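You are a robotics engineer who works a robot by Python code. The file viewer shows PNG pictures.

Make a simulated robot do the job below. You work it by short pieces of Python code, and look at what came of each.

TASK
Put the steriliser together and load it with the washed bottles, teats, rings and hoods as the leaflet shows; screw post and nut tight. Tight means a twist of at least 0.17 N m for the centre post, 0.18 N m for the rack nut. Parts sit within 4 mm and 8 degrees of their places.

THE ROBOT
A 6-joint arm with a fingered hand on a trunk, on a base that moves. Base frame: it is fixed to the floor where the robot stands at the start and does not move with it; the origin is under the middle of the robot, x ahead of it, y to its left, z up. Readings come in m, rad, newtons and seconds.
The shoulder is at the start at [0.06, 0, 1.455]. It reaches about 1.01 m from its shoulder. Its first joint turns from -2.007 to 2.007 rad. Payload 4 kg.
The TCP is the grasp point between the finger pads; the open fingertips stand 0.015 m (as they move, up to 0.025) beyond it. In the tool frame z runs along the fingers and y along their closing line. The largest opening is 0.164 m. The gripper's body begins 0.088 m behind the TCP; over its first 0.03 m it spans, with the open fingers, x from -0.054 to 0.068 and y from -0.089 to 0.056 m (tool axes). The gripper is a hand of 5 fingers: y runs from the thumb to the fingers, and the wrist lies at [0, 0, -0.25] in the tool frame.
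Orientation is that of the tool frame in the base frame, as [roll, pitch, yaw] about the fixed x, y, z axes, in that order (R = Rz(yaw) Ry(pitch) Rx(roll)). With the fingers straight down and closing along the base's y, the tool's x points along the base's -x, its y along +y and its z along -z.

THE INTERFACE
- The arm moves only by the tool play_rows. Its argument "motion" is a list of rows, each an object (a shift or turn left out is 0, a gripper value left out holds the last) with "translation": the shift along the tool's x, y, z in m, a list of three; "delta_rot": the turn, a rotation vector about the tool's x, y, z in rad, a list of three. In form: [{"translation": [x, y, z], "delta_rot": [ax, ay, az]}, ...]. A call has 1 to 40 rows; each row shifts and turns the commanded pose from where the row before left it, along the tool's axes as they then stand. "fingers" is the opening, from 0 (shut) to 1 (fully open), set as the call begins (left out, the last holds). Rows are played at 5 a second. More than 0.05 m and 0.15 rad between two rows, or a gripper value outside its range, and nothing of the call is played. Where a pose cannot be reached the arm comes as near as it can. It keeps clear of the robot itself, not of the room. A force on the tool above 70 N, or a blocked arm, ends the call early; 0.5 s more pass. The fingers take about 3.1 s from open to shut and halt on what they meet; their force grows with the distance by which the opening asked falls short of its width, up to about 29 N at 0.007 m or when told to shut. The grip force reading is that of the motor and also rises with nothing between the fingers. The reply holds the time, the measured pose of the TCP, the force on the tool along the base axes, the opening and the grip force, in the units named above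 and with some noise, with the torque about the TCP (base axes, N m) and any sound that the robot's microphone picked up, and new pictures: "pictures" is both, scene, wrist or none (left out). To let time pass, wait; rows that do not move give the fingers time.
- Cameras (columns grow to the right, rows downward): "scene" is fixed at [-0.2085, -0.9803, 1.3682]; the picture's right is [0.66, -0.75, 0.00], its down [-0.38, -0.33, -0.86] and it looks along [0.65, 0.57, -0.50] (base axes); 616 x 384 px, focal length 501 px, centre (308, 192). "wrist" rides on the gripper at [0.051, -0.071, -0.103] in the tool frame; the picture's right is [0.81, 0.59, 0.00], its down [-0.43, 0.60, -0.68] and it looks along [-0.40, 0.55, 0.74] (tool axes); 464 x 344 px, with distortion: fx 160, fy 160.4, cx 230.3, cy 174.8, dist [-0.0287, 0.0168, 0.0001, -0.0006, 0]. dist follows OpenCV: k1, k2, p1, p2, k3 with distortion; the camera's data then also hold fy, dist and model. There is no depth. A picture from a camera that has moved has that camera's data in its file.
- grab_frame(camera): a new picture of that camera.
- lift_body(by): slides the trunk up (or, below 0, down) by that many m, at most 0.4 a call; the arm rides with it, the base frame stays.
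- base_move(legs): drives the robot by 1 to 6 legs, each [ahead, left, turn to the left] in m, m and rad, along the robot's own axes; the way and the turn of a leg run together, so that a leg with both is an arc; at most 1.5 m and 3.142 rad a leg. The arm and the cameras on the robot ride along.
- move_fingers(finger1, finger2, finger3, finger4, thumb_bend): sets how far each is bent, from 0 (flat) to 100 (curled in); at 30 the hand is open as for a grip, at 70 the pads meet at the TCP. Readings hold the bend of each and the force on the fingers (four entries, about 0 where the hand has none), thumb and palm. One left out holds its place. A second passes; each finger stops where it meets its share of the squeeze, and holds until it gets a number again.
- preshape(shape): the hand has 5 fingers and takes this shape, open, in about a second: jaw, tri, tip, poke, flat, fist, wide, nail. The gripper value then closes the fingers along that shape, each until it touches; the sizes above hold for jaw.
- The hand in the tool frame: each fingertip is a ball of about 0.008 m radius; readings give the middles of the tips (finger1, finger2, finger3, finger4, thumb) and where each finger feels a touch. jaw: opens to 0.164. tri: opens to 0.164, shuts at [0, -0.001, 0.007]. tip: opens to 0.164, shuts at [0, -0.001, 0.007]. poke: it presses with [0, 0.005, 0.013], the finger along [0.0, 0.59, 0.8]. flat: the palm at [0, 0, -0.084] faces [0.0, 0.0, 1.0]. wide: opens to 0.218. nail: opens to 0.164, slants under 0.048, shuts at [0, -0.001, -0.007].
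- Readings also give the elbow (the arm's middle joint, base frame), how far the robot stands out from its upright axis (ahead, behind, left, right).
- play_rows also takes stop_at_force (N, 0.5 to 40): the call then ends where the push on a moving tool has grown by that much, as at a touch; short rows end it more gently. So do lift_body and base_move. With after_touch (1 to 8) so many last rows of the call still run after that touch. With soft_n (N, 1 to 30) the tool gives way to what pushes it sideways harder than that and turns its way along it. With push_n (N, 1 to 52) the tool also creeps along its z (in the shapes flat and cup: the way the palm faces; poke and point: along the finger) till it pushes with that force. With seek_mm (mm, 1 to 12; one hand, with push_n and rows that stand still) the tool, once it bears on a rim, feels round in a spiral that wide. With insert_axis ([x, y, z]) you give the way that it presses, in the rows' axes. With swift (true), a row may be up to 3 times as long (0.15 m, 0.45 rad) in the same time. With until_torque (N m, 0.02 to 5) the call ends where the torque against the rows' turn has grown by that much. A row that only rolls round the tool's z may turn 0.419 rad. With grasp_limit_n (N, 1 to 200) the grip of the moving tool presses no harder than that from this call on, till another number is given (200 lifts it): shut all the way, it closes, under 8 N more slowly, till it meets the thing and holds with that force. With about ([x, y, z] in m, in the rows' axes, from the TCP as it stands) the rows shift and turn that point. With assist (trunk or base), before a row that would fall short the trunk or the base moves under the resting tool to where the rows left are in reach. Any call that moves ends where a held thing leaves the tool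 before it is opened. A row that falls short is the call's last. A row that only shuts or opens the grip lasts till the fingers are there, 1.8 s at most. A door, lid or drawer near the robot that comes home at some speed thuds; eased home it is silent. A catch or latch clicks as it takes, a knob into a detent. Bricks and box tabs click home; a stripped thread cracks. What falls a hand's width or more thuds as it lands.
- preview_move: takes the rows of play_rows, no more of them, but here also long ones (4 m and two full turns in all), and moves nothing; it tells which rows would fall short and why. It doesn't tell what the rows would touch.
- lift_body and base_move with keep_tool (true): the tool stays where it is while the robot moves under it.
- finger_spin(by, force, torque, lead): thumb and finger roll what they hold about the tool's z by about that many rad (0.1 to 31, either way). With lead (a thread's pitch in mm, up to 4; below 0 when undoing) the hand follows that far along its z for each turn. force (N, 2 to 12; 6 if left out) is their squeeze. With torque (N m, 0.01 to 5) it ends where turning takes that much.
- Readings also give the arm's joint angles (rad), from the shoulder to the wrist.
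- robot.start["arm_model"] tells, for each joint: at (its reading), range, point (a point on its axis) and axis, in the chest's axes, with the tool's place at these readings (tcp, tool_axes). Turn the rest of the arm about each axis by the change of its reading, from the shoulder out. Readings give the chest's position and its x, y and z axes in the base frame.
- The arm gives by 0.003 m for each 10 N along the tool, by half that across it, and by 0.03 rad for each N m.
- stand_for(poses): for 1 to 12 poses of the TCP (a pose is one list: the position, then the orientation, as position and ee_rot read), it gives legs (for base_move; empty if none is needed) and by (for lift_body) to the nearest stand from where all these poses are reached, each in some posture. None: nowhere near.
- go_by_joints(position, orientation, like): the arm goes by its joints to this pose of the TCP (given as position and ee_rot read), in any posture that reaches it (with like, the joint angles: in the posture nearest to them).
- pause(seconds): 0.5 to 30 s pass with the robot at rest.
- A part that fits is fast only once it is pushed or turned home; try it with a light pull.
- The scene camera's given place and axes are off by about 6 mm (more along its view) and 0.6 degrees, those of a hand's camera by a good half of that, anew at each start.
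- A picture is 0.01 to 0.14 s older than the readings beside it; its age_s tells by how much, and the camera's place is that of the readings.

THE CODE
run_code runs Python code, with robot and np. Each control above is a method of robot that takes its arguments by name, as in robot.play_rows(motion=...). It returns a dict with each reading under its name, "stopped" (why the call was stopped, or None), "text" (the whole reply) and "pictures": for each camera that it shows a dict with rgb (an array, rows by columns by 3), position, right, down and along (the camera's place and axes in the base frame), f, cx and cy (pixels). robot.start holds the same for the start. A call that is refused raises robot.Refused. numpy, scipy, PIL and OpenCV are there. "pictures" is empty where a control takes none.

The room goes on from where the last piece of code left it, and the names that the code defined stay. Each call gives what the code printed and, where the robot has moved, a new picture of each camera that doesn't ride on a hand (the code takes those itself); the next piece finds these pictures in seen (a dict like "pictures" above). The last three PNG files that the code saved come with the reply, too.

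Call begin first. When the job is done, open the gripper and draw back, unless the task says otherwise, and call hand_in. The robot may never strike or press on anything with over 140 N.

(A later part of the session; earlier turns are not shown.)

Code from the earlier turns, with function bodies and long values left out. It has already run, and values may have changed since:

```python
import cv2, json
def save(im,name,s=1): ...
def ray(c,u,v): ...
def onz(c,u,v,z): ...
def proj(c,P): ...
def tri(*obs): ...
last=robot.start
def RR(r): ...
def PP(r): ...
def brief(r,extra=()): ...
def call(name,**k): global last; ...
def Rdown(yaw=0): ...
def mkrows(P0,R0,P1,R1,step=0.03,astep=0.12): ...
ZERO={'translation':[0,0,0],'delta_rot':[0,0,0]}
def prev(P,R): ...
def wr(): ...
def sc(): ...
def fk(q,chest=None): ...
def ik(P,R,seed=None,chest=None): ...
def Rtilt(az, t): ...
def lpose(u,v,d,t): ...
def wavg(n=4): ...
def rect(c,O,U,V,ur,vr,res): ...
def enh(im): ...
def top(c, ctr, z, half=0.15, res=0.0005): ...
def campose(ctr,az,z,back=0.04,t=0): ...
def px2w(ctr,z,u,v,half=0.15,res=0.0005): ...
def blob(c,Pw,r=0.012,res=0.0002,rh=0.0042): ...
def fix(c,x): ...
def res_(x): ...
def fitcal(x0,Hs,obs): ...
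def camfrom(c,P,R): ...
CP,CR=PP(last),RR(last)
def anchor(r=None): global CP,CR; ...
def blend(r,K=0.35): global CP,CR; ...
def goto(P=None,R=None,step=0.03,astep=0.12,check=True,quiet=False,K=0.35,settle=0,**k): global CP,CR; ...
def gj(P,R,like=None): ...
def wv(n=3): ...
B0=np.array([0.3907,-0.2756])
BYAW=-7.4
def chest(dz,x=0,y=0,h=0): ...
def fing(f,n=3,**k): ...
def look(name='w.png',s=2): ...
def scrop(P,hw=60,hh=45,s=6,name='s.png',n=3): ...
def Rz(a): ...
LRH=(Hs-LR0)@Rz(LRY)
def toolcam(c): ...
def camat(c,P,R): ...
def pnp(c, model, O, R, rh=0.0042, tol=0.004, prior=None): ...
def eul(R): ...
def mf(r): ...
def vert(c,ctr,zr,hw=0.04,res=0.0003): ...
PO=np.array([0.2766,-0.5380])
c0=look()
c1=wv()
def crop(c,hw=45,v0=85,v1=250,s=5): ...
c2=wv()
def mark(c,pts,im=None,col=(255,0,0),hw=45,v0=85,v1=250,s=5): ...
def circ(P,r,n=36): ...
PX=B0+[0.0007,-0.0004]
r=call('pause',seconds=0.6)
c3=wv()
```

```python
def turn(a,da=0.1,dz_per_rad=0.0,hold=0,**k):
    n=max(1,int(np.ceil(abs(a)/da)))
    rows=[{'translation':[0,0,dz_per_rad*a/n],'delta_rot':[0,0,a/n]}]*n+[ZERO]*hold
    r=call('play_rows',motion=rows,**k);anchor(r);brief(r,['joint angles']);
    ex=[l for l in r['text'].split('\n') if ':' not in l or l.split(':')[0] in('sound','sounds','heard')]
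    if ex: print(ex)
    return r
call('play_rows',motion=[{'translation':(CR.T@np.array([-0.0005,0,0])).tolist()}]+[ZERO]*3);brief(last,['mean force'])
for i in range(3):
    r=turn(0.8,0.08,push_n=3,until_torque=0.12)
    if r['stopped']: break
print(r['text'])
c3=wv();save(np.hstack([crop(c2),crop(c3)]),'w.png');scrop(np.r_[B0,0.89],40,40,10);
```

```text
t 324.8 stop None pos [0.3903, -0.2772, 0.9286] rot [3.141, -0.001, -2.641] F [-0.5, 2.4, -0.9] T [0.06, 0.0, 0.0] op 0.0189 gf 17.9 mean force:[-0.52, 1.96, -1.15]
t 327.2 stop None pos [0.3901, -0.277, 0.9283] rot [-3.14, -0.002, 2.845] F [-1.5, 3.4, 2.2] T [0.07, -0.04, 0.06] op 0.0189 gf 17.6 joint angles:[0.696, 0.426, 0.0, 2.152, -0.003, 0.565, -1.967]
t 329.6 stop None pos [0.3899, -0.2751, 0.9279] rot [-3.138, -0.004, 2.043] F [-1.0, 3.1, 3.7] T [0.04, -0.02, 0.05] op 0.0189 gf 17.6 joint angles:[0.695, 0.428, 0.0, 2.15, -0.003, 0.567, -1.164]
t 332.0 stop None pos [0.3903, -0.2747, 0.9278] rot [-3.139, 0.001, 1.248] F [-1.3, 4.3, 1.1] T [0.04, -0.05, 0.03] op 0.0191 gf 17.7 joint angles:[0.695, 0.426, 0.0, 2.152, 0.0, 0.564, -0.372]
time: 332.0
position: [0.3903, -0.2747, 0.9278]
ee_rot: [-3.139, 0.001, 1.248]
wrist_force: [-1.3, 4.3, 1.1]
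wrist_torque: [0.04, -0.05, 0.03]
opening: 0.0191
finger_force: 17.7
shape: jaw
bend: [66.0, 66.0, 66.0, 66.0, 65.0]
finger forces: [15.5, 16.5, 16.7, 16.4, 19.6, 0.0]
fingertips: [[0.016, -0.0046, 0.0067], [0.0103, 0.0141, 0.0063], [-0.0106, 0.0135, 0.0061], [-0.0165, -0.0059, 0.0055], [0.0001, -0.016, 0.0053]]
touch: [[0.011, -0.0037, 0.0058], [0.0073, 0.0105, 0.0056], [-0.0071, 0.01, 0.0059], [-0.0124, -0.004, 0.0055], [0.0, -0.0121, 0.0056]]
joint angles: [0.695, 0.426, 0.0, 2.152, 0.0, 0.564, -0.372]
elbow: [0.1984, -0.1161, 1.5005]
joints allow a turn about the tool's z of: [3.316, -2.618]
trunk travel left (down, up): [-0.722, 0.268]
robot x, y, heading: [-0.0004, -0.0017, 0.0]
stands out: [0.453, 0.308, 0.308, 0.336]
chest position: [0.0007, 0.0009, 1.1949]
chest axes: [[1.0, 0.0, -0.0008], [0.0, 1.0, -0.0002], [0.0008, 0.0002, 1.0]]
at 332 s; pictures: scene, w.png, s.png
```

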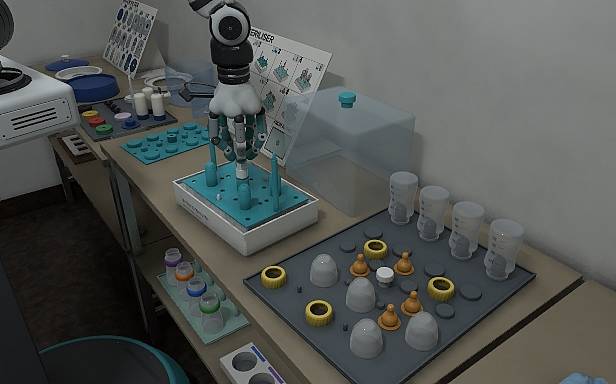

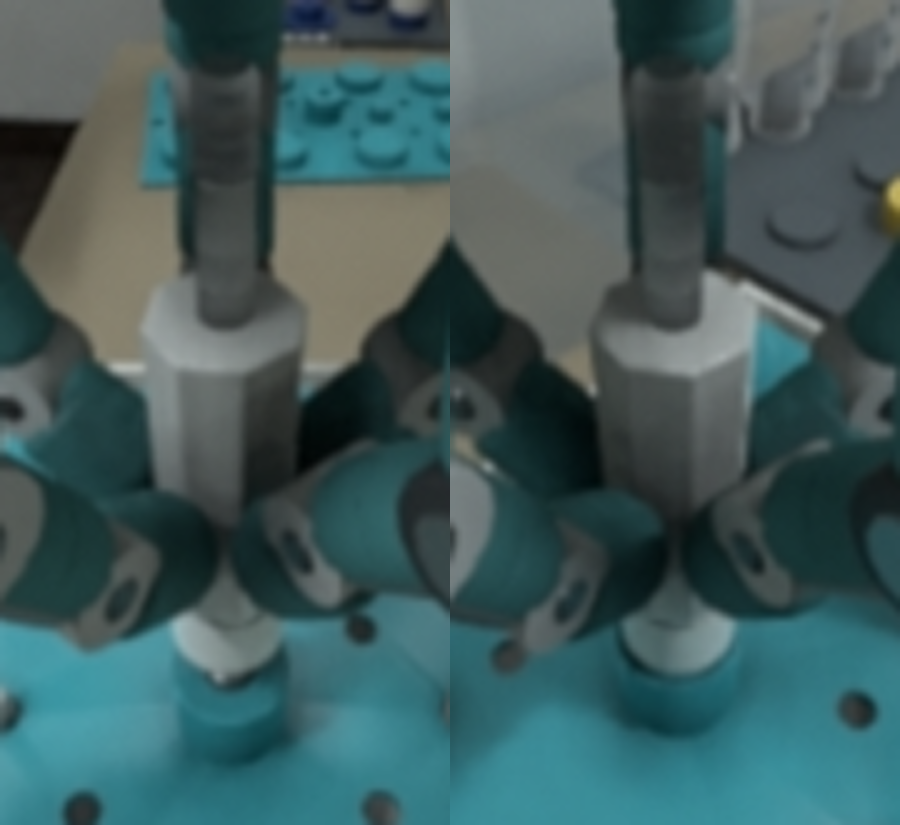

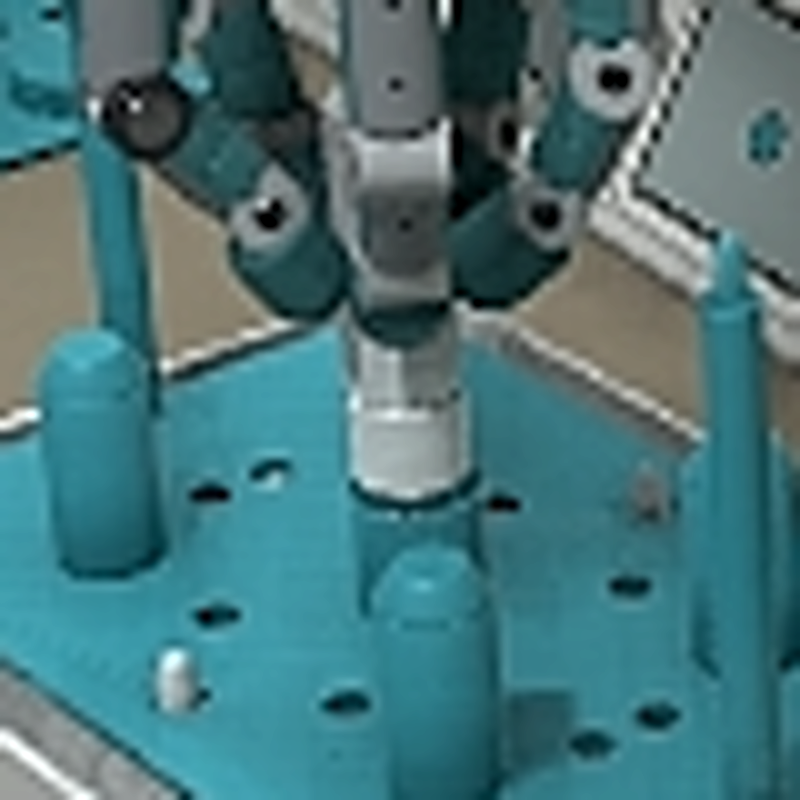

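```python
def relax(gain=0.00018,dz=False):
    r=call('play_rows',motion=[ZERO]*4);F=np.array(mf(r));d=F*gain
    if not dz: d[2]=0
    r=call('play_rows',motion=[{'translation':(RR(r).T@d).tolist()}]+[ZERO]*4);anchor(r);print('relax',F,mf(r));return r
relax()
for i in range(4):
    r=turn(0.8,0.05,push_n=3,until_torque=0.12)
    if r['stopped']: break
c3=wv();save(np.hstack([crop(c2),crop(c3)]),'w.png');scrop(np.r_[B0,0.89],40,40,10);
```

```text
relax [-0.83  3.2   1.54] [-0.62, 3.42, 1.95]
t 337.7 stop None pos [0.3914, -0.2747, 0.9268] rot [3.14, 0.002, 0.445] F [-1.6, 2.9, 1.2] T [0.03, 0.0, 0.03] op 0.0193 gf 18.3 joint angles:[0.695, 0.428, 0.0, 2.152, -0.002, 0.564, 0.433]
t 341.4 stop None pos [0.3914, -0.2749, 0.9266] rot [-3.141, 0.003, -0.356] F [2.2, 0.2, 2.2] T [0.02, -0.02, 0.01] op 0.0193 gf 18.0 joint angles:[0.695, 0.428, 0.0, 2.15, -0.002, 0.565, 1.232]
t 345.1 stop None pos [0.3904, -0.2757, 0.927] rot [3.135, 0.004, -1.158] F [2.8, 0.2, 2.2] T [0.0, -0.08, 0.04] op 0.0194 gf 18.0 joint angles:[0.693, 0.429, 0.0, 2.149, -0.009, 0.569, 2.042]
t 348.8 stop None pos [0.3901, -0.2756, 0.9269] rot [-3.141, 0.0, -1.953] F [0.5, -1.2, 2.6] T [0.02, -0.02, 0.01] op 0.0193 gf 18.2 joint angles:[0.696, 0.428, 0.0, 2.154, 0.0, 0.56, 2.827]
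at 349 s; pictures: scene, w.png, s.png
```

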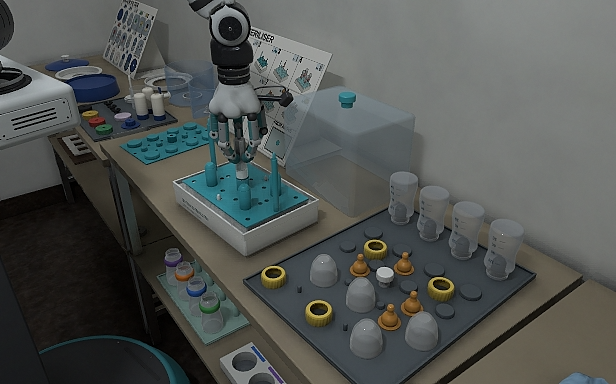

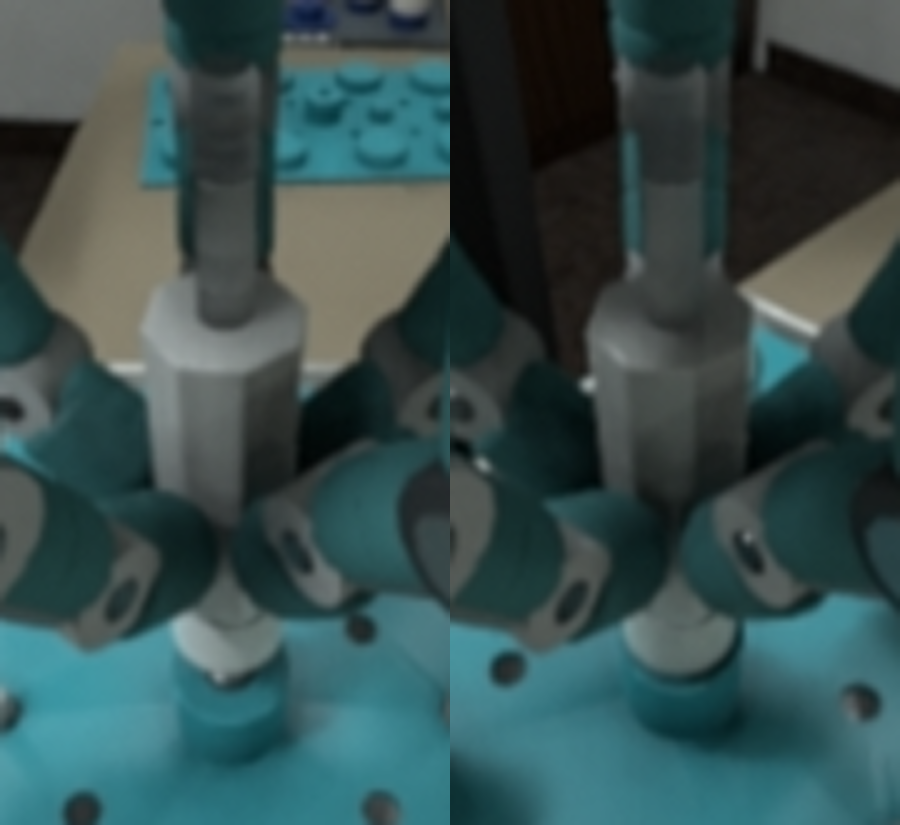

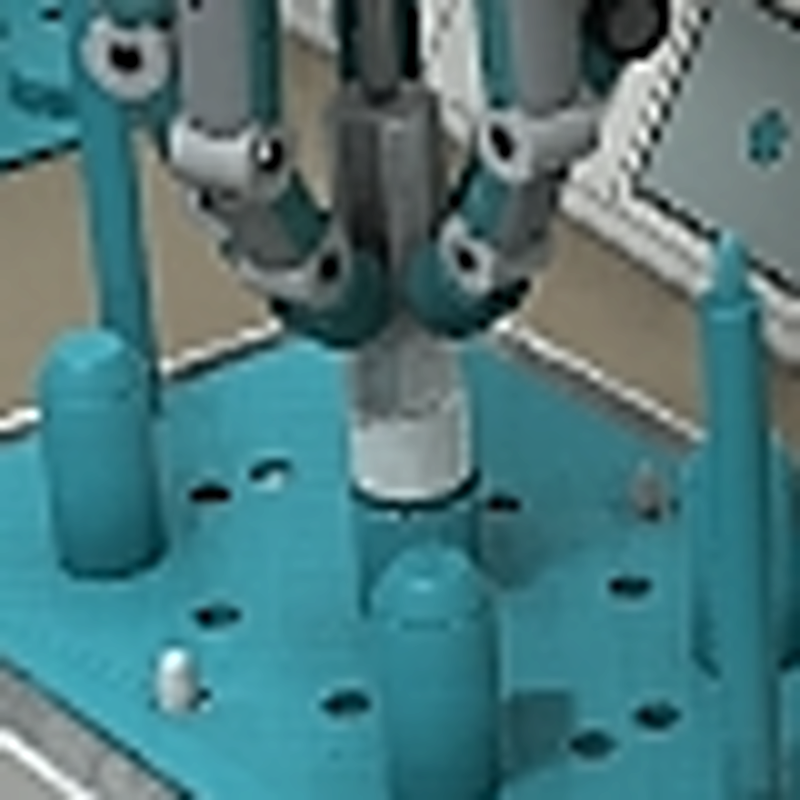

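```python
for i in range(3):
    r=call('play_rows',motion=[{'translation':[0,0,-0.0008]}]+[ZERO]*4);brief(r,['mean force'])
    if mf(r)[2]<-3: break
anchor()
```

```text
t 350.3 stop None pos [0.3902, -0.2756, 0.927] rot [3.141, 0.001, -1.953] F [-1.2, -1.6, -0.7] T [-0.03, -0.04, 0.06] op 0.0193 gf 17.8 mean force:[-0.39, -2.03, -0.32]
t 351.8 stop None pos [0.3902, -0.2756, 0.9271] rot [3.141, 0.001, -1.953] F [-1.5, -1.7, -3.3] T [0.0, -0.01, 0.01] op 0.0193 gf 18.1 mean force:[-1.0, -1.7, -3.17]
at 352 s; pictures: scene
```

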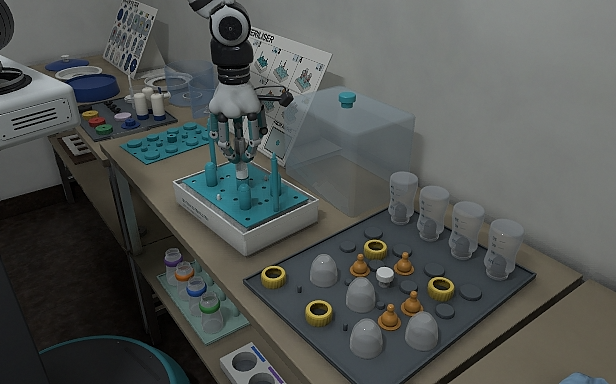

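```python
def rewind(ctr,z,op,j7=-2.8):
    call('play_rows',motion=[{'translation':[0,0,0.0006]}]+[ZERO]*2)
    fing(op,5);anchor()
    a=j7-last['joint angles'][6]
    n=int(np.ceil(abs(a)/0.3))
    r=call('play_rows',motion=[{'delta_rot':[0,0,a/n]}]*n+[ZERO]*2);anchor()
    az=np.degrees(np.arctan2(*(CR@np.array([-0.5878,0.809,0]))[[1,0]]))
    goto([ctr[0],ctr[1],z],Rtilt(az,0),settle=2,quiet=True);goto([ctr[0],ctr[1],z],Rtilt(az,0),settle=2,quiet=True)
def stroke(ctr,z,op,force,da=0.05,ut=0.12):
    rewind(ctr,z,op)
    r=fing(0,8,grasp_limit_n=force);brief(r,['mean force'])
    while last['joint angles'][6]<2.75:
        r=turn(min(0.8,2.85-last['joint angles'][6]),da,push_n=3,until_torque=ut)
        if r['stopped'] or abs(r['wrist_torque'][2])>0.13: return True
    return False
done=stroke(B0,0.927,0.25,18)
c3=wv();save(np.hstack([crop(c2),crop(c3)]),'w.png');scrop(np.r_[B0,0.89],40,40,10);
```

```text
t 363.4 stop None pos [0.3906, -0.2756, 0.9263] rot [3.133, 0.001, -2.607] F [0.4, 1.1, -0.5] T [-0.02, 0.0, -0.05] op 0.0187 gf 12.7 mean force:[0.22, 0.39, 0.36]
t 367.1 stop None pos [0.3923, -0.2752, 0.9255] rot [3.138, 0.006, 2.877] F [-0.3, -2.1, 2.7] T [-0.04, -0.05, -0.01] op 0.0187 gf 18.0 joint angles:[0.698, 0.429, 0.0, 2.155, 0.01, 0.553, -2.012]
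t 370.8 stop None pos [0.392, -0.2753, 0.9254] rot [3.136, 0.0, 2.077] F [-0.9, -2.0, 3.6] T [-0.06, -0.01, 0.01] op 0.0187 gf 18.1 joint angles:[0.698, 0.431, 0.0, 2.154, 0.007, 0.555, -1.21]
t 374.6 stop None pos [0.3918, -0.2751, 0.9252] rot [3.139, 0.001, 1.277] F [-0.3, -2.8, 3.8] T [-0.05, -0.01, 0.0] op 0.0187 gf 18.3 joint angles:[0.696, 0.431, 0.0, 2.155, 0.002, 0.553, -0.405]
t 378.3 stop None pos [0.3918, -0.275, 0.925] rot [3.141, 0.001, 0.484] F [-2.1, 0.1, 2.2] T [-0.04, 0.04, 0.02] op 0.0188 gf 17.7 joint angles:[0.695, 0.433, 0.0, 2.154, -0.002, 0.555, 0.393]
t 382.0 stop None pos [0.3899, -0.2753, 0.9248] rot [-3.141, 0.0, -0.314] F [-2.6, 0.5, 1.7] T [-0.02, 0.04, 0.0] op 0.0185 gf 17.8 joint angles:[0.695, 0.433, 0.0, 2.154, 0.002, 0.555, 1.19]
t 385.7 stop None pos [0.3901, -0.2752, 0.9247] rot [3.14, 0.006, -1.114] F [-0.3, 3.4, 3.1] T [0.06, -0.01, 0.05] op 0.0183 gf 17.7 joint angles:[0.696, 0.436, 0.0, 2.15, 0.003, 0.56, 1.984]
t 389.4 stop None pos [0.3903, -0.2753, 0.9245] rot [3.14, 0.007, -1.913] F [0.6, 0.9, 3.0] T [0.0, -0.02, 0.03] op 0.0187 gf 17.8 joint angles:[0.698, 0.435, 0.0, 2.15, 0.009, 0.559, 2.779]
at 389 s; pictures: scene, w.png, s.png
```

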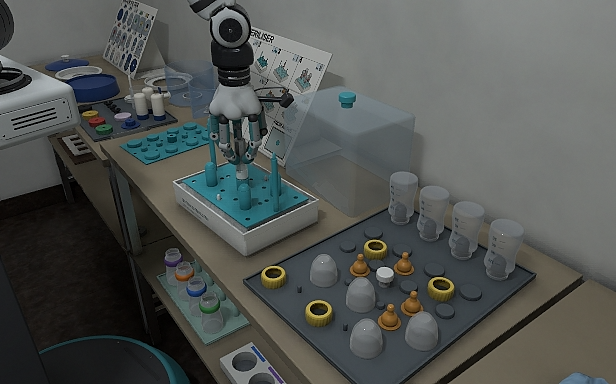

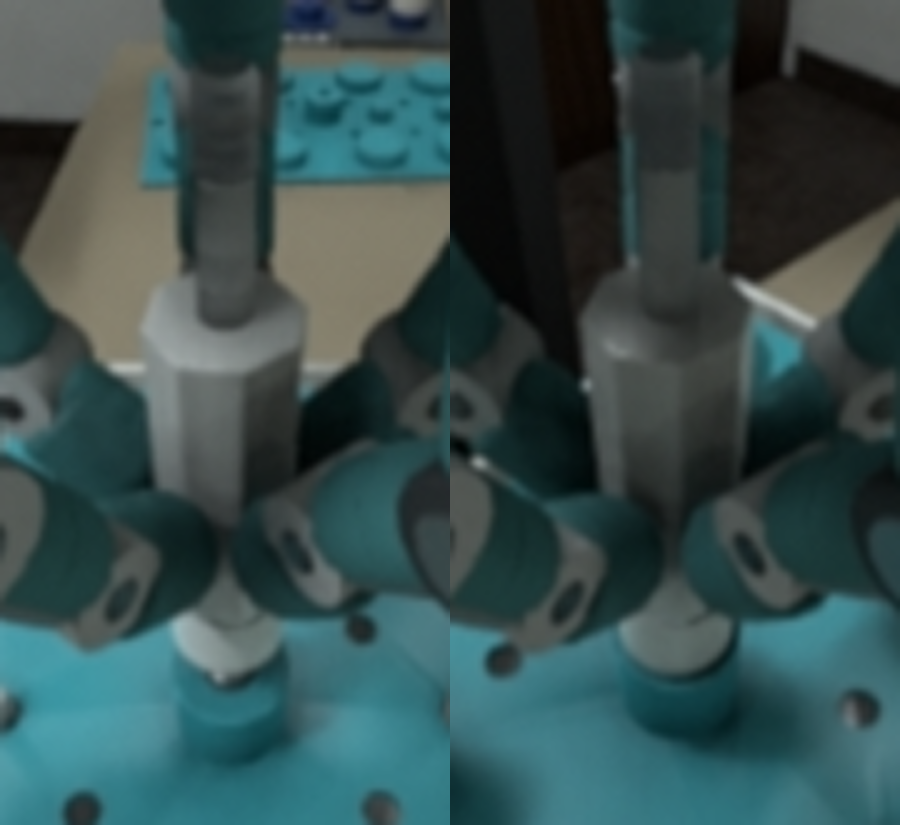

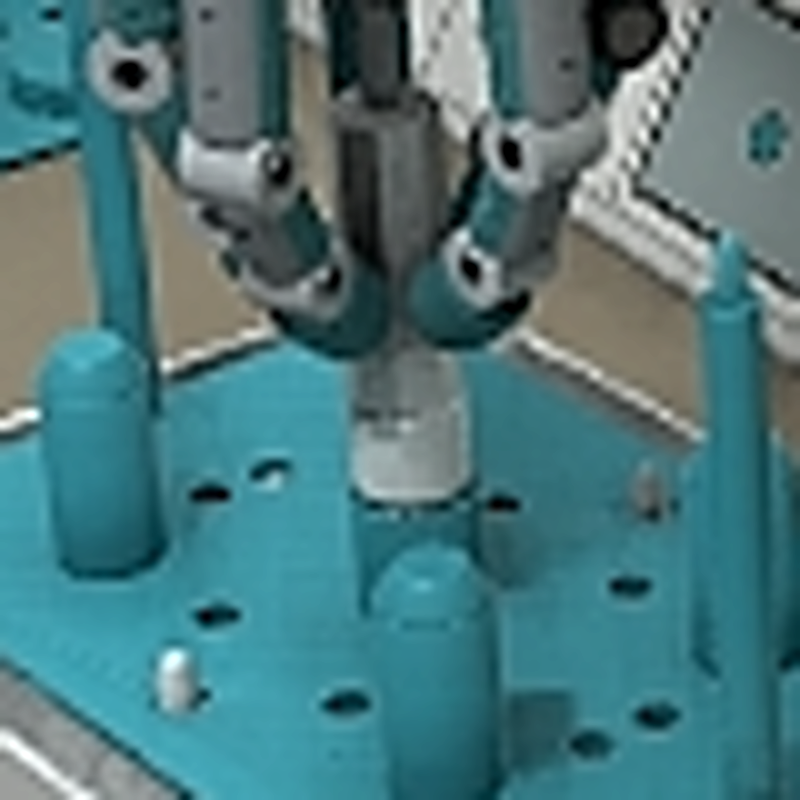

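```python
for k in range(3):
    done=stroke(B0,0.926,0.25,18,da=0.04,ut=0.11)
    if done: break
print(last['text'])
c3=wv();save(np.hstack([crop(c2),crop(c3)]),'w.png');scrop(np.r_[B0,0.89],40,40,10);
```

```text
t 402.0 stop None pos [0.3915, -0.2742, 0.9252] rot [3.141, -0.005, -2.621] F [-0.9, -0.3, -0.6] T [-0.05, 0.02, 0.02] op 0.0184 gf 12.6 mean force:[-0.58, 0.13, 0.01]
t 406.4 stop None pos [0.3902, -0.2754, 0.9246] rot [3.138, -0.001, 2.867] F [-1.0, 0.7, 6.6] T [-0.03, 0.02, 0.01] op 0.0184 gf 18.0 joint angles:[0.698, 0.435, 0.0, 2.15, 0.007, 0.559, -1.998]
t 410.8 stop None pos [0.3901, -0.2751, 0.9244] rot [-3.14, 0.001, 2.065] F [-2.4, 0.5, 5.3] T [0.03, 0.04, 0.01] op 0.0184 gf 17.9 joint angles:[0.696, 0.433, 0.0, 2.152, -0.003, 0.555, -1.187]
t 415.2 stop None pos [0.39, -0.2753, 0.924] rot [3.141, -0.001, 1.267] F [1.2, 1.6, 2.5] T [0.02, 0.04, 0.03] op 0.0185 gf 17.9 joint angles:[0.696, 0.433, 0.0, 2.154, 0.003, 0.555, -0.396]
t 419.7 stop None pos [0.3904, -0.2751, 0.9238] rot [-3.141, -0.001, 0.468] F [0.7, 2.6, 5.0] T [0.03, -0.01, -0.04] op 0.0185 gf 18.4 joint angles:[0.696, 0.435, 0.0, 2.154, 0.005, 0.553, 0.401]
t 424.2 stop None pos [0.3909, -0.2757, 0.9243] rot [-3.14, 0.004, -0.332] F [-0.8, 2.7, 2.3] T [0.02, -0.02, -0.03] op 0.0188 gf 18.0 joint angles:[0.696, 0.436, 0.0, 2.149, 0.002, 0.559, 1.206]
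t 428.7 stop None pos [0.3909, -0.2759, 0.924] rot [3.141, 0.001, -1.128] F [1.9, 1.1, 5.0] T [0.03, -0.01, 0.01] op 0.0188 gf 18.0 joint angles:[0.695, 0.436, 0.0, 2.152, -0.002, 0.555, 2.007]
t 433.2 stop None pos [0.3903, -0.276, 0.924] rot [3.139, 0.0, -1.931] F [2.4, 0.0, 3.2] T [-0.03, -0.04, 0.02] op 0.0184 gf 17.9 joint angles:[0.696, 0.436, 0.0, 2.152, -0.002, 0.555, 2.806]
t 444.8 stop None pos [0.3904, -0.2754, 0.9265] rot [-3.138, -0.003, -2.609] F [-1.0, 0.2, -0.3] T [0.01, 0.02, -0.02] op 0.0187 gf 12.2 mean force:[-0.07, -0.15, 0.19]
t 449.2 stop None pos [0.3895, -0.2749, 0.9263] rot [-3.137, -0.002, 2.88] F [-2.8, -0.2, 3.0] T [-0.01, -0.01, 0.0] op 0.0187 gf 17.7 joint angles:[0.695, 0.431, 0.0, 2.154, -0.009, 0.559, -1.995]
t 453.7 stop None pos [0.3893, -0.274, 0.9253] rot [-3.141, 0.002, 2.078] F [-0.1, 2.7, 1.7] T [-0.03, 0.01, 0.05] op 0.0188 gf 17.4 joint angles:[0.695, 0.428, 0.0, 2.159, -0.005, 0.552, -1.197]
t 458.2 stop None pos [0.3905, -0.2743, 0.9257] rot [-3.141, 0.003, 1.28] F [1.8, 4.0, 1.4] T [0.05, 0.01, 0.06] op 0.0195 gf 17.7 joint angles:[0.695, 0.429, 0.0, 2.157, -0.007, 0.553, -0.396]
t 463.6 stop stopped in row 15: the torque grew by the amount asked; the commanded pose is now the measured one pos [0.391, -0.275, 0.9255] rot [-3.139, 0.004, 0.712] F [0.5, 2.9, 0.1] T [0.02, 0.03, 0.14] op 0.0187 gf 18.3 joint angles:[0.693, 0.433, 0.0, 2.15, -0.005, 0.562, 0.169]
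time: 463.6
position: [0.391, -0.275, 0.9255]
ee_rot: [-3.139, 0.004, 0.712]
wrist_force: [0.5, 2.9, 0.1]
wrist_torque: [0.02, 0.03, 0.14]
opening: 0.0187
finger_force: 18.3
shape: jaw
bend: [66.0, 66.0, 66.0, 65.0, 65.0]
finger forces: [18.0, 16.2, 18.8, 14.8, 18.4, 0.0]
fingertips: [[0.0154, -0.0049, 0.0059], [0.0104, 0.0132, 0.0061], [-0.0113, 0.0141, 0.0058], [-0.0176, -0.0064, 0.006], [-0.0002, -0.0166, 0.0065]]
touch: [[0.0106, -0.0029, 0.0057], [0.0061, 0.0095, 0.0059], [-0.0082, 0.01, 0.0061], [-0.0126, -0.0035, 0.0061], [-0.0002, -0.0122, 0.0063]]
joint angles: [0.693, 0.433, 0.0, 2.15, -0.005, 0.562, 0.169]
elbow: [0.2054, -0.1171, 1.4976]
joints allow a turn about the tool's z of: [2.793, -3.142]
trunk travel left (down, up): [-0.723, 0.267]
robot x, y, heading: [-0.0004, -0.0017, 0.0]
stands out: [0.454, 0.308, 0.308, 0.337]
chest position: [0.0012, -0.0002, 1.1935]
chest axes: [[1.0, -0.0001, -0.001], [0.0001, 1.0, -0.0001], [0.001, 0.0001, 1.0]]
stopped in row 15: the torque grew by the amount asked; the commanded pose is now the measured one
at 464 s; pictures: scene, w.png, s.png
```

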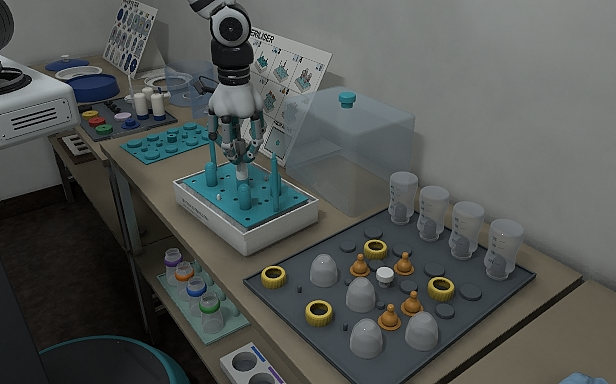

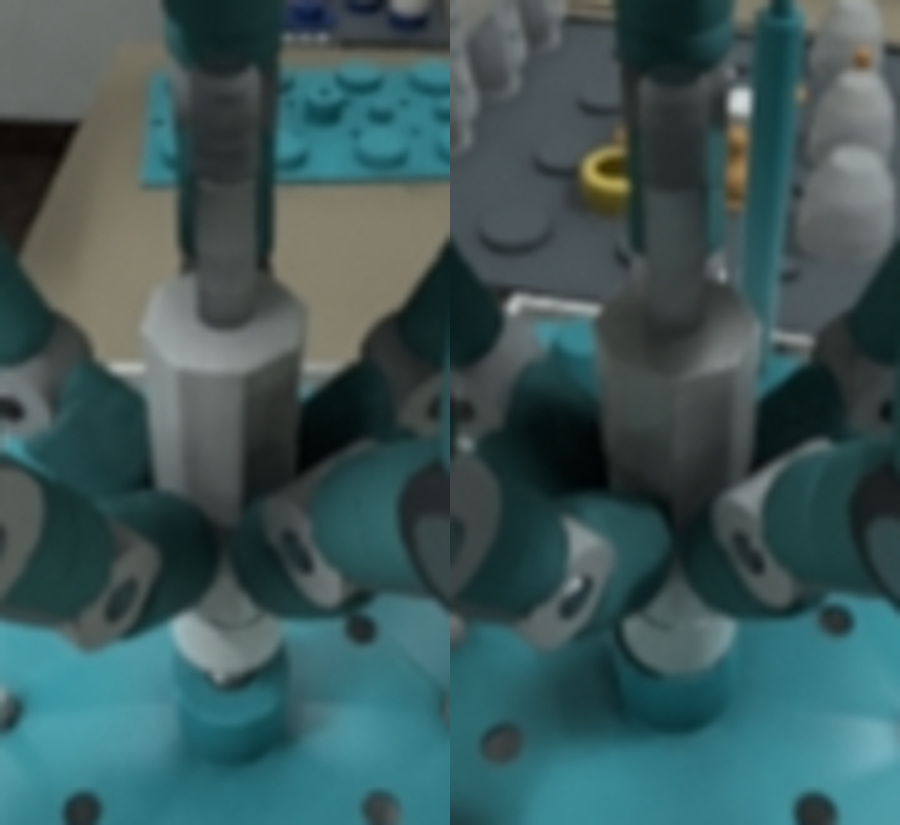

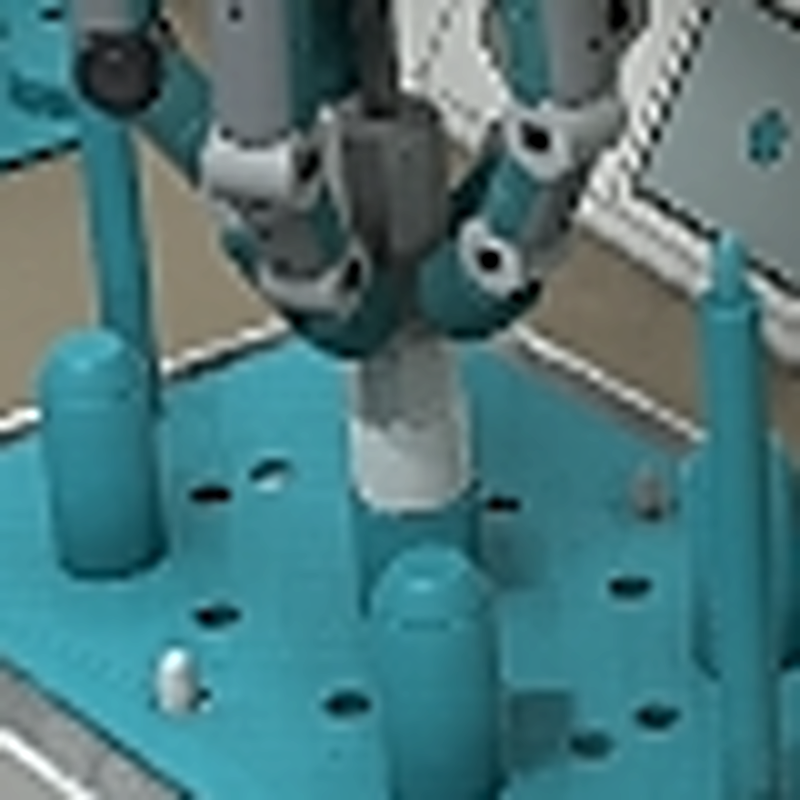

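```python
def tq(n=6):
    L=[call('play_rows',motion=[ZERO])['wrist_torque'][2] for i in range(n)];return float(np.mean(L))
def tighten(target,da=0.015,nmax=25):
    t=tq();print('start',round(t,3),last['joint angles'][6])
    for i in range(nmax):
        if t>=target: break
        r=call('play_rows',motion=[{'delta_rot':[0,0,da]},ZERO]);t=tq()
        print(round(t,3),last['joint angles'][6],last['wrist_force'],last['finger_force'],[l for l in r['text'].split('\n') if 'sound' in l or 'heard' in l])
    anchor();return t
tighten(0.23,0.015,14)
c4=wv();save(np.hstack([crop(c3),crop(c4)]),'w.png')
```

```text
start 0.148 0.169
0.188 0.19 [1.0, 1.9, -0.2] 18.0 []
0.178 0.204 [2.9, 1.1, -0.3] 18.3 []
0.163 0.216 [0.2, 3.3, 2.1] 18.0 []
0.188 0.23 [0.6, 2.6, 0.3] 18.0 []
0.182 0.25 [0.9, 3.2, 0.1] 18.0 []
0.197 0.26 [2.9, 3.8, -0.7] 17.5 []
0.203 0.286 [0.5, 2.8, -0.2] 18.2 []
0.21 0.297 [0.5, 1.6, 0.1] 17.8 []
0.217 0.307 [1.4, 0.6, -0.5] 18.2 []
0.232 0.321 [0.8, 2.7, 1.0] 17.7 []
at 519 s; pictures: scene, w.png
```

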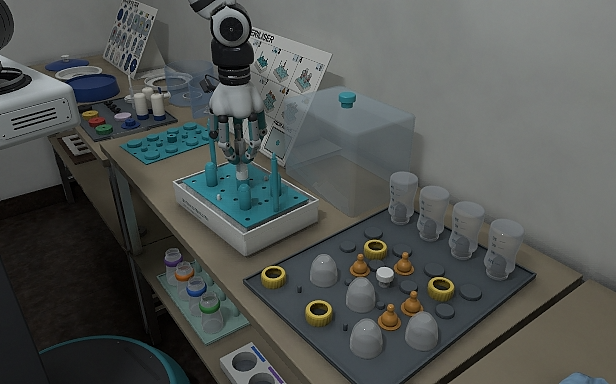

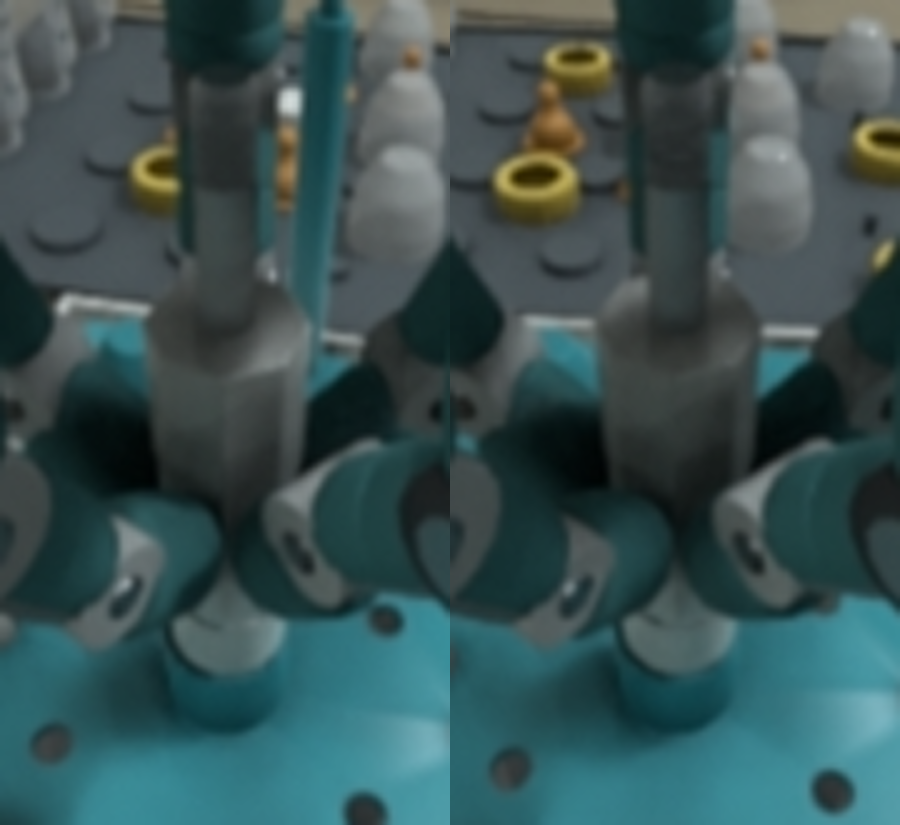

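```python
call('play_rows',motion=[{'delta_rot':[0,0,0.015]}]*3+[ZERO]);print('tight',tq(14))
fing(0.25,6);print('zero',tq(10));anchor()
goto([B0[0],B0[1],1.03],step=0.01,stop_at_force=4)
goto([B0[0],B0[1],1.06],Rtilt(-40,0))
scrop(np.r_[B0,0.90],90,70,5);
```

```text
tight 0.22571428571428573
zero -0.0019999999999999996
t 540.0 stop None pos [0.3883, -0.2762, 1.0306] rot [3.14, 0.006, 0.513] F [0.5, 0.7, -0.1] T [0.01, -0.01, -0.01] op 0.0406 gf 0.1
t 542.2 stop None pos [0.3897, -0.2763, 1.0604] rot [3.14, -0.004, 1.499] F [0.2, 0.6, 0.3] T [-0.02, 0.01, -0.02] op 0.0406 gf 0.0
at 542 s; pictures: scene, s.png
```

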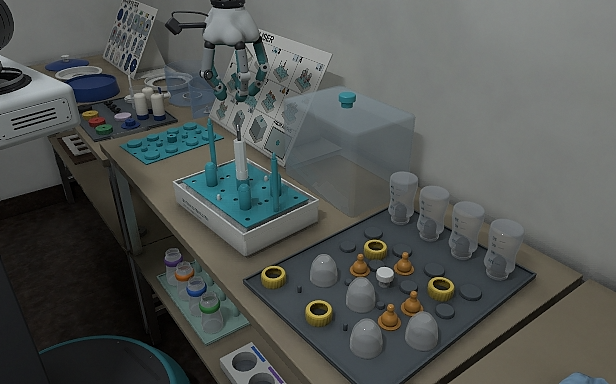

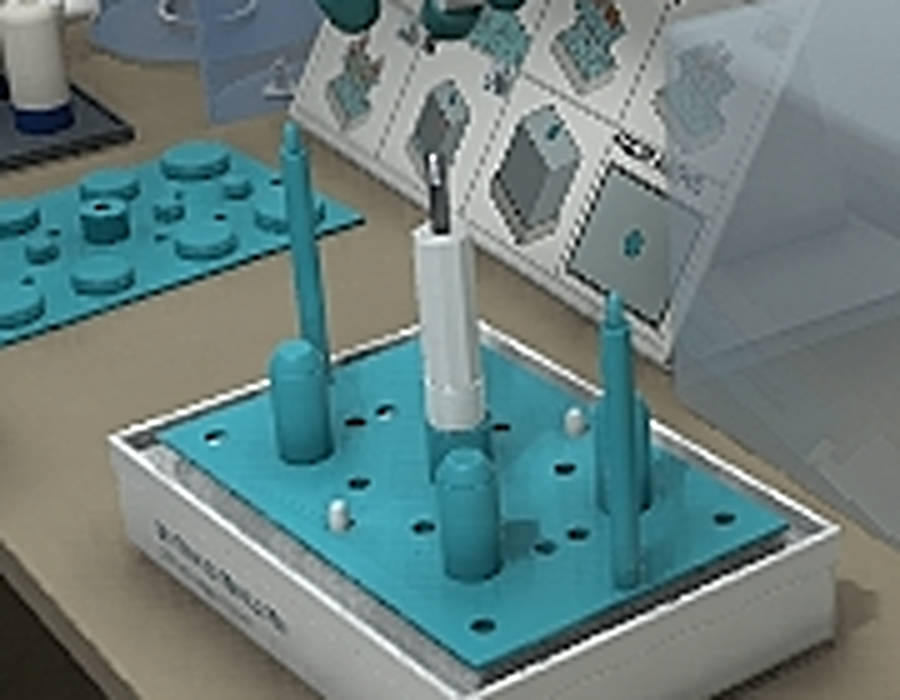

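```python
call('preshape',shape='wide')
goto([0.25,-0.36,1.12],Rtilt(-130,0),quiet=True);a1=wv(1)
goto([0.25,-0.36,1.12],Rtilt(-185,0),quiet=True);a2=wv(1)
save(np.hstack([a1['rgb'][::-1,::-1],a2['rgb'][::-1,::-1]]),'w.png',2)
save(np.hstack([np.clip(top(a,(-0.1,-0.4),0,1.0,0.0025)*2.0,0,255).astype(np.uint8) for a in (a1,a2)]),'r.png')
```

```text
at 549 s; pictures: scene, w.png, r.png
```

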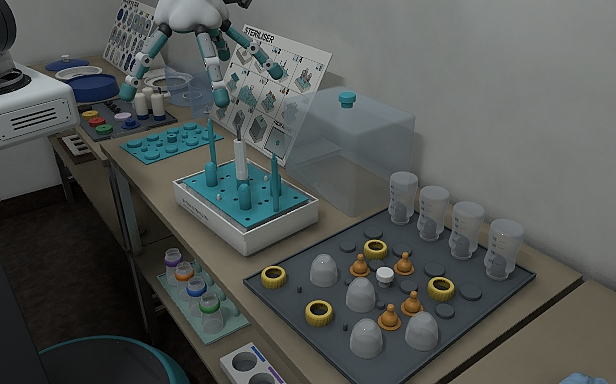

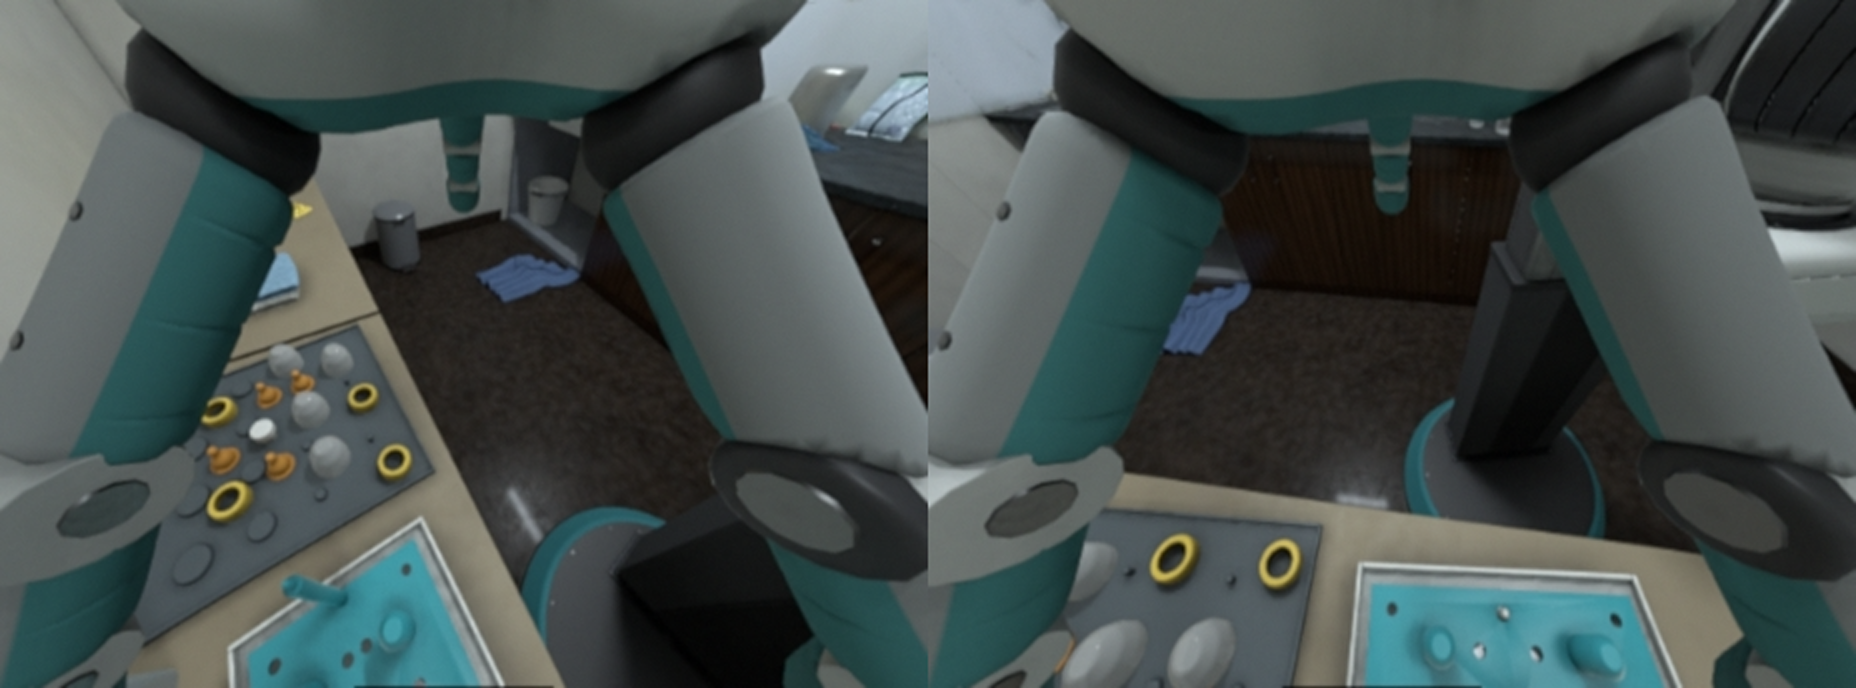

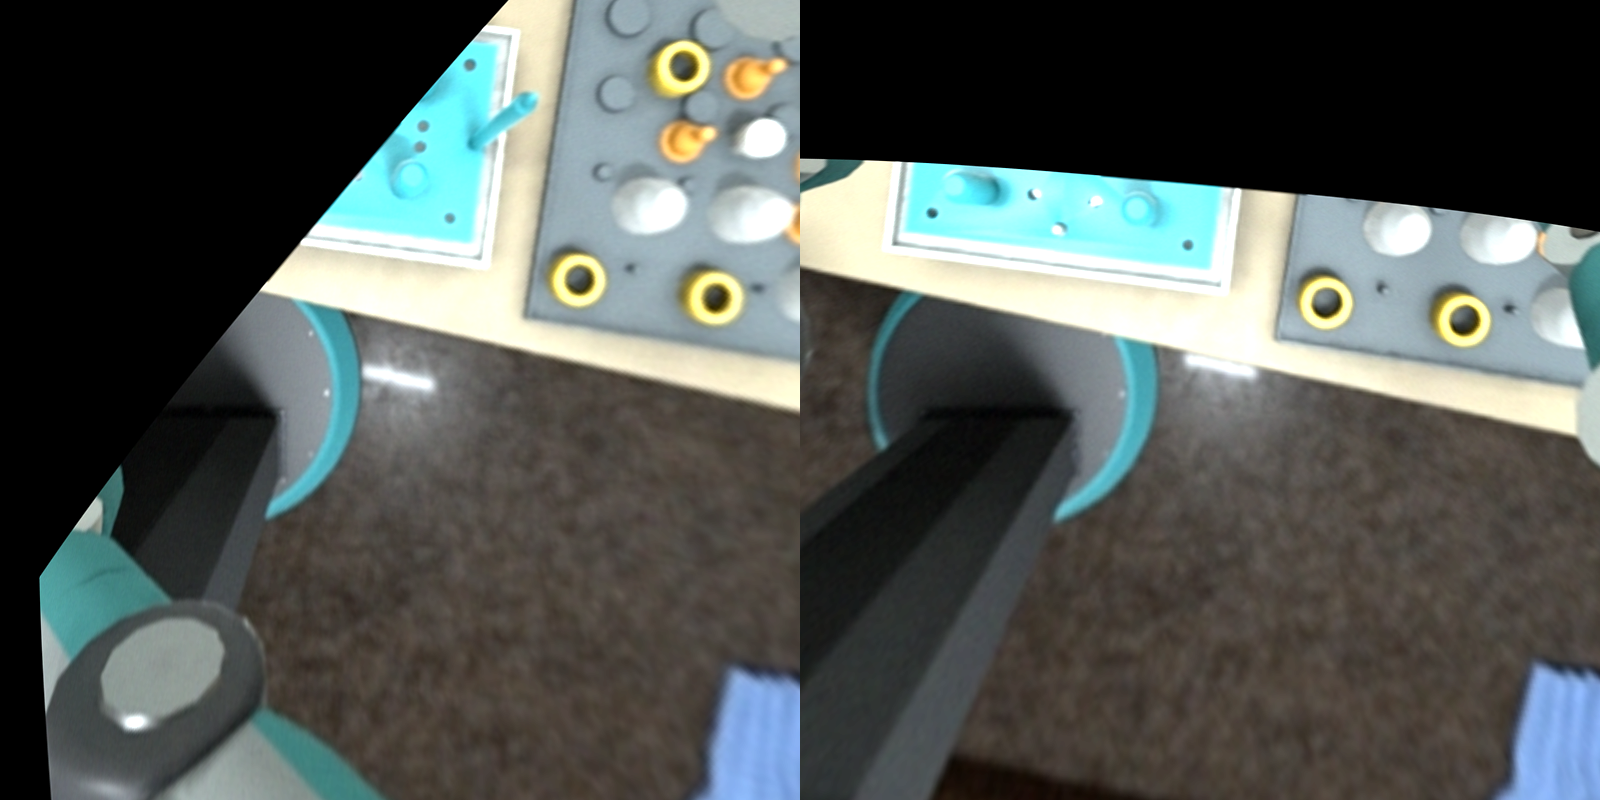

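```python
call('preshape',shape='fist')
goto([0.36,-0.1,1.12],Rtilt(-60,0),quiet=True)
r=call('base_move',legs=[[-0.04,0,0],[-0.075,-0.45,0]]);anchor();brief(r,['robot x, y, heading','chest position','joint angles'])
RV=[]
for az,back in ((-7,0.07),(-100,0.09),(-180,0.07),(75,0.09)):
    P,R=campose(B0,az,1.14,back);print(P,ik(P,R,[-0.3,0.3,0,2,0,0.7,np.radians(54-az)-1.27]))
    if az==75: goto(P,Rtilt(-50,0),quiet=True)
    goto(P,R,quiet=True,settle=2);c=wv();RV.append(c)
    O,R,n,e=pnp(c,LRH,np.r_[B0,0.8425],Rz(BYAW+90));print(O,eul(R),n,e)
ims=[top(c,B0,0.8425,0.16,0.0004) for c in RV]
save(np.vstack([np.hstack(ims[:2]),np.hstack(ims[2:])]),'r.png')
```

```text
t 559.9 stop None pos [0.2429, -0.5523, 1.1211] rot [-3.142, -0.002, 1.145] F [-0.2, 0.2, 0.4] T [0.01, 0.02, 0.04] op 0.0002 gf 0.0 robot x, y, heading:[-0.1148, -0.4498, -0.013] chest position:[-0.1147, -0.4487, 1.194] joint angles:[0.33, -0.253, 0.0, 2.363, 0.003, 1.031, 0.089]
[ 0.408  -0.2773  1.037 ] (array([-0.3575,  0.3416,  0.    ,  1.9154,  0.0017,  0.8837, -0.1542]), 0.0)
[ 0.3895 -0.2763  0.8426] [ 1.1968 -0.5618 82.733 ] 10 0.14
[ 0.3916 -0.2731  1.037 ] (array([-0.3767,  0.3031,  0.    ,  1.9681,  0.002 ,  0.8682,  1.4879]), 0.0)
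[ 0.3919 -0.2755  0.8437] [-0.6612 -0.8791 82.6296] 8 0.16
[ 0.3733 -0.2761  1.037 ] (array([-0.3852,  0.2608,  0.    ,  2.0279,  0.002 ,  0.8508,  2.8926]), 0.0)
[ 0.3913 -0.2767  0.8407] [-1.187  -0.9969 82.5993] 10 0.31
[ 0.3896 -0.278   1.037 ] (array([-0.3683,  0.2952,  0.    ,  1.9796,  0.0021,  0.8648, -1.5749]), 0.0)
[ 0.3913 -0.277   0.8407] [ 0.117  -0.2765 82.7606] 8 0.28
at 580 s; pictures: scene, r.png
```

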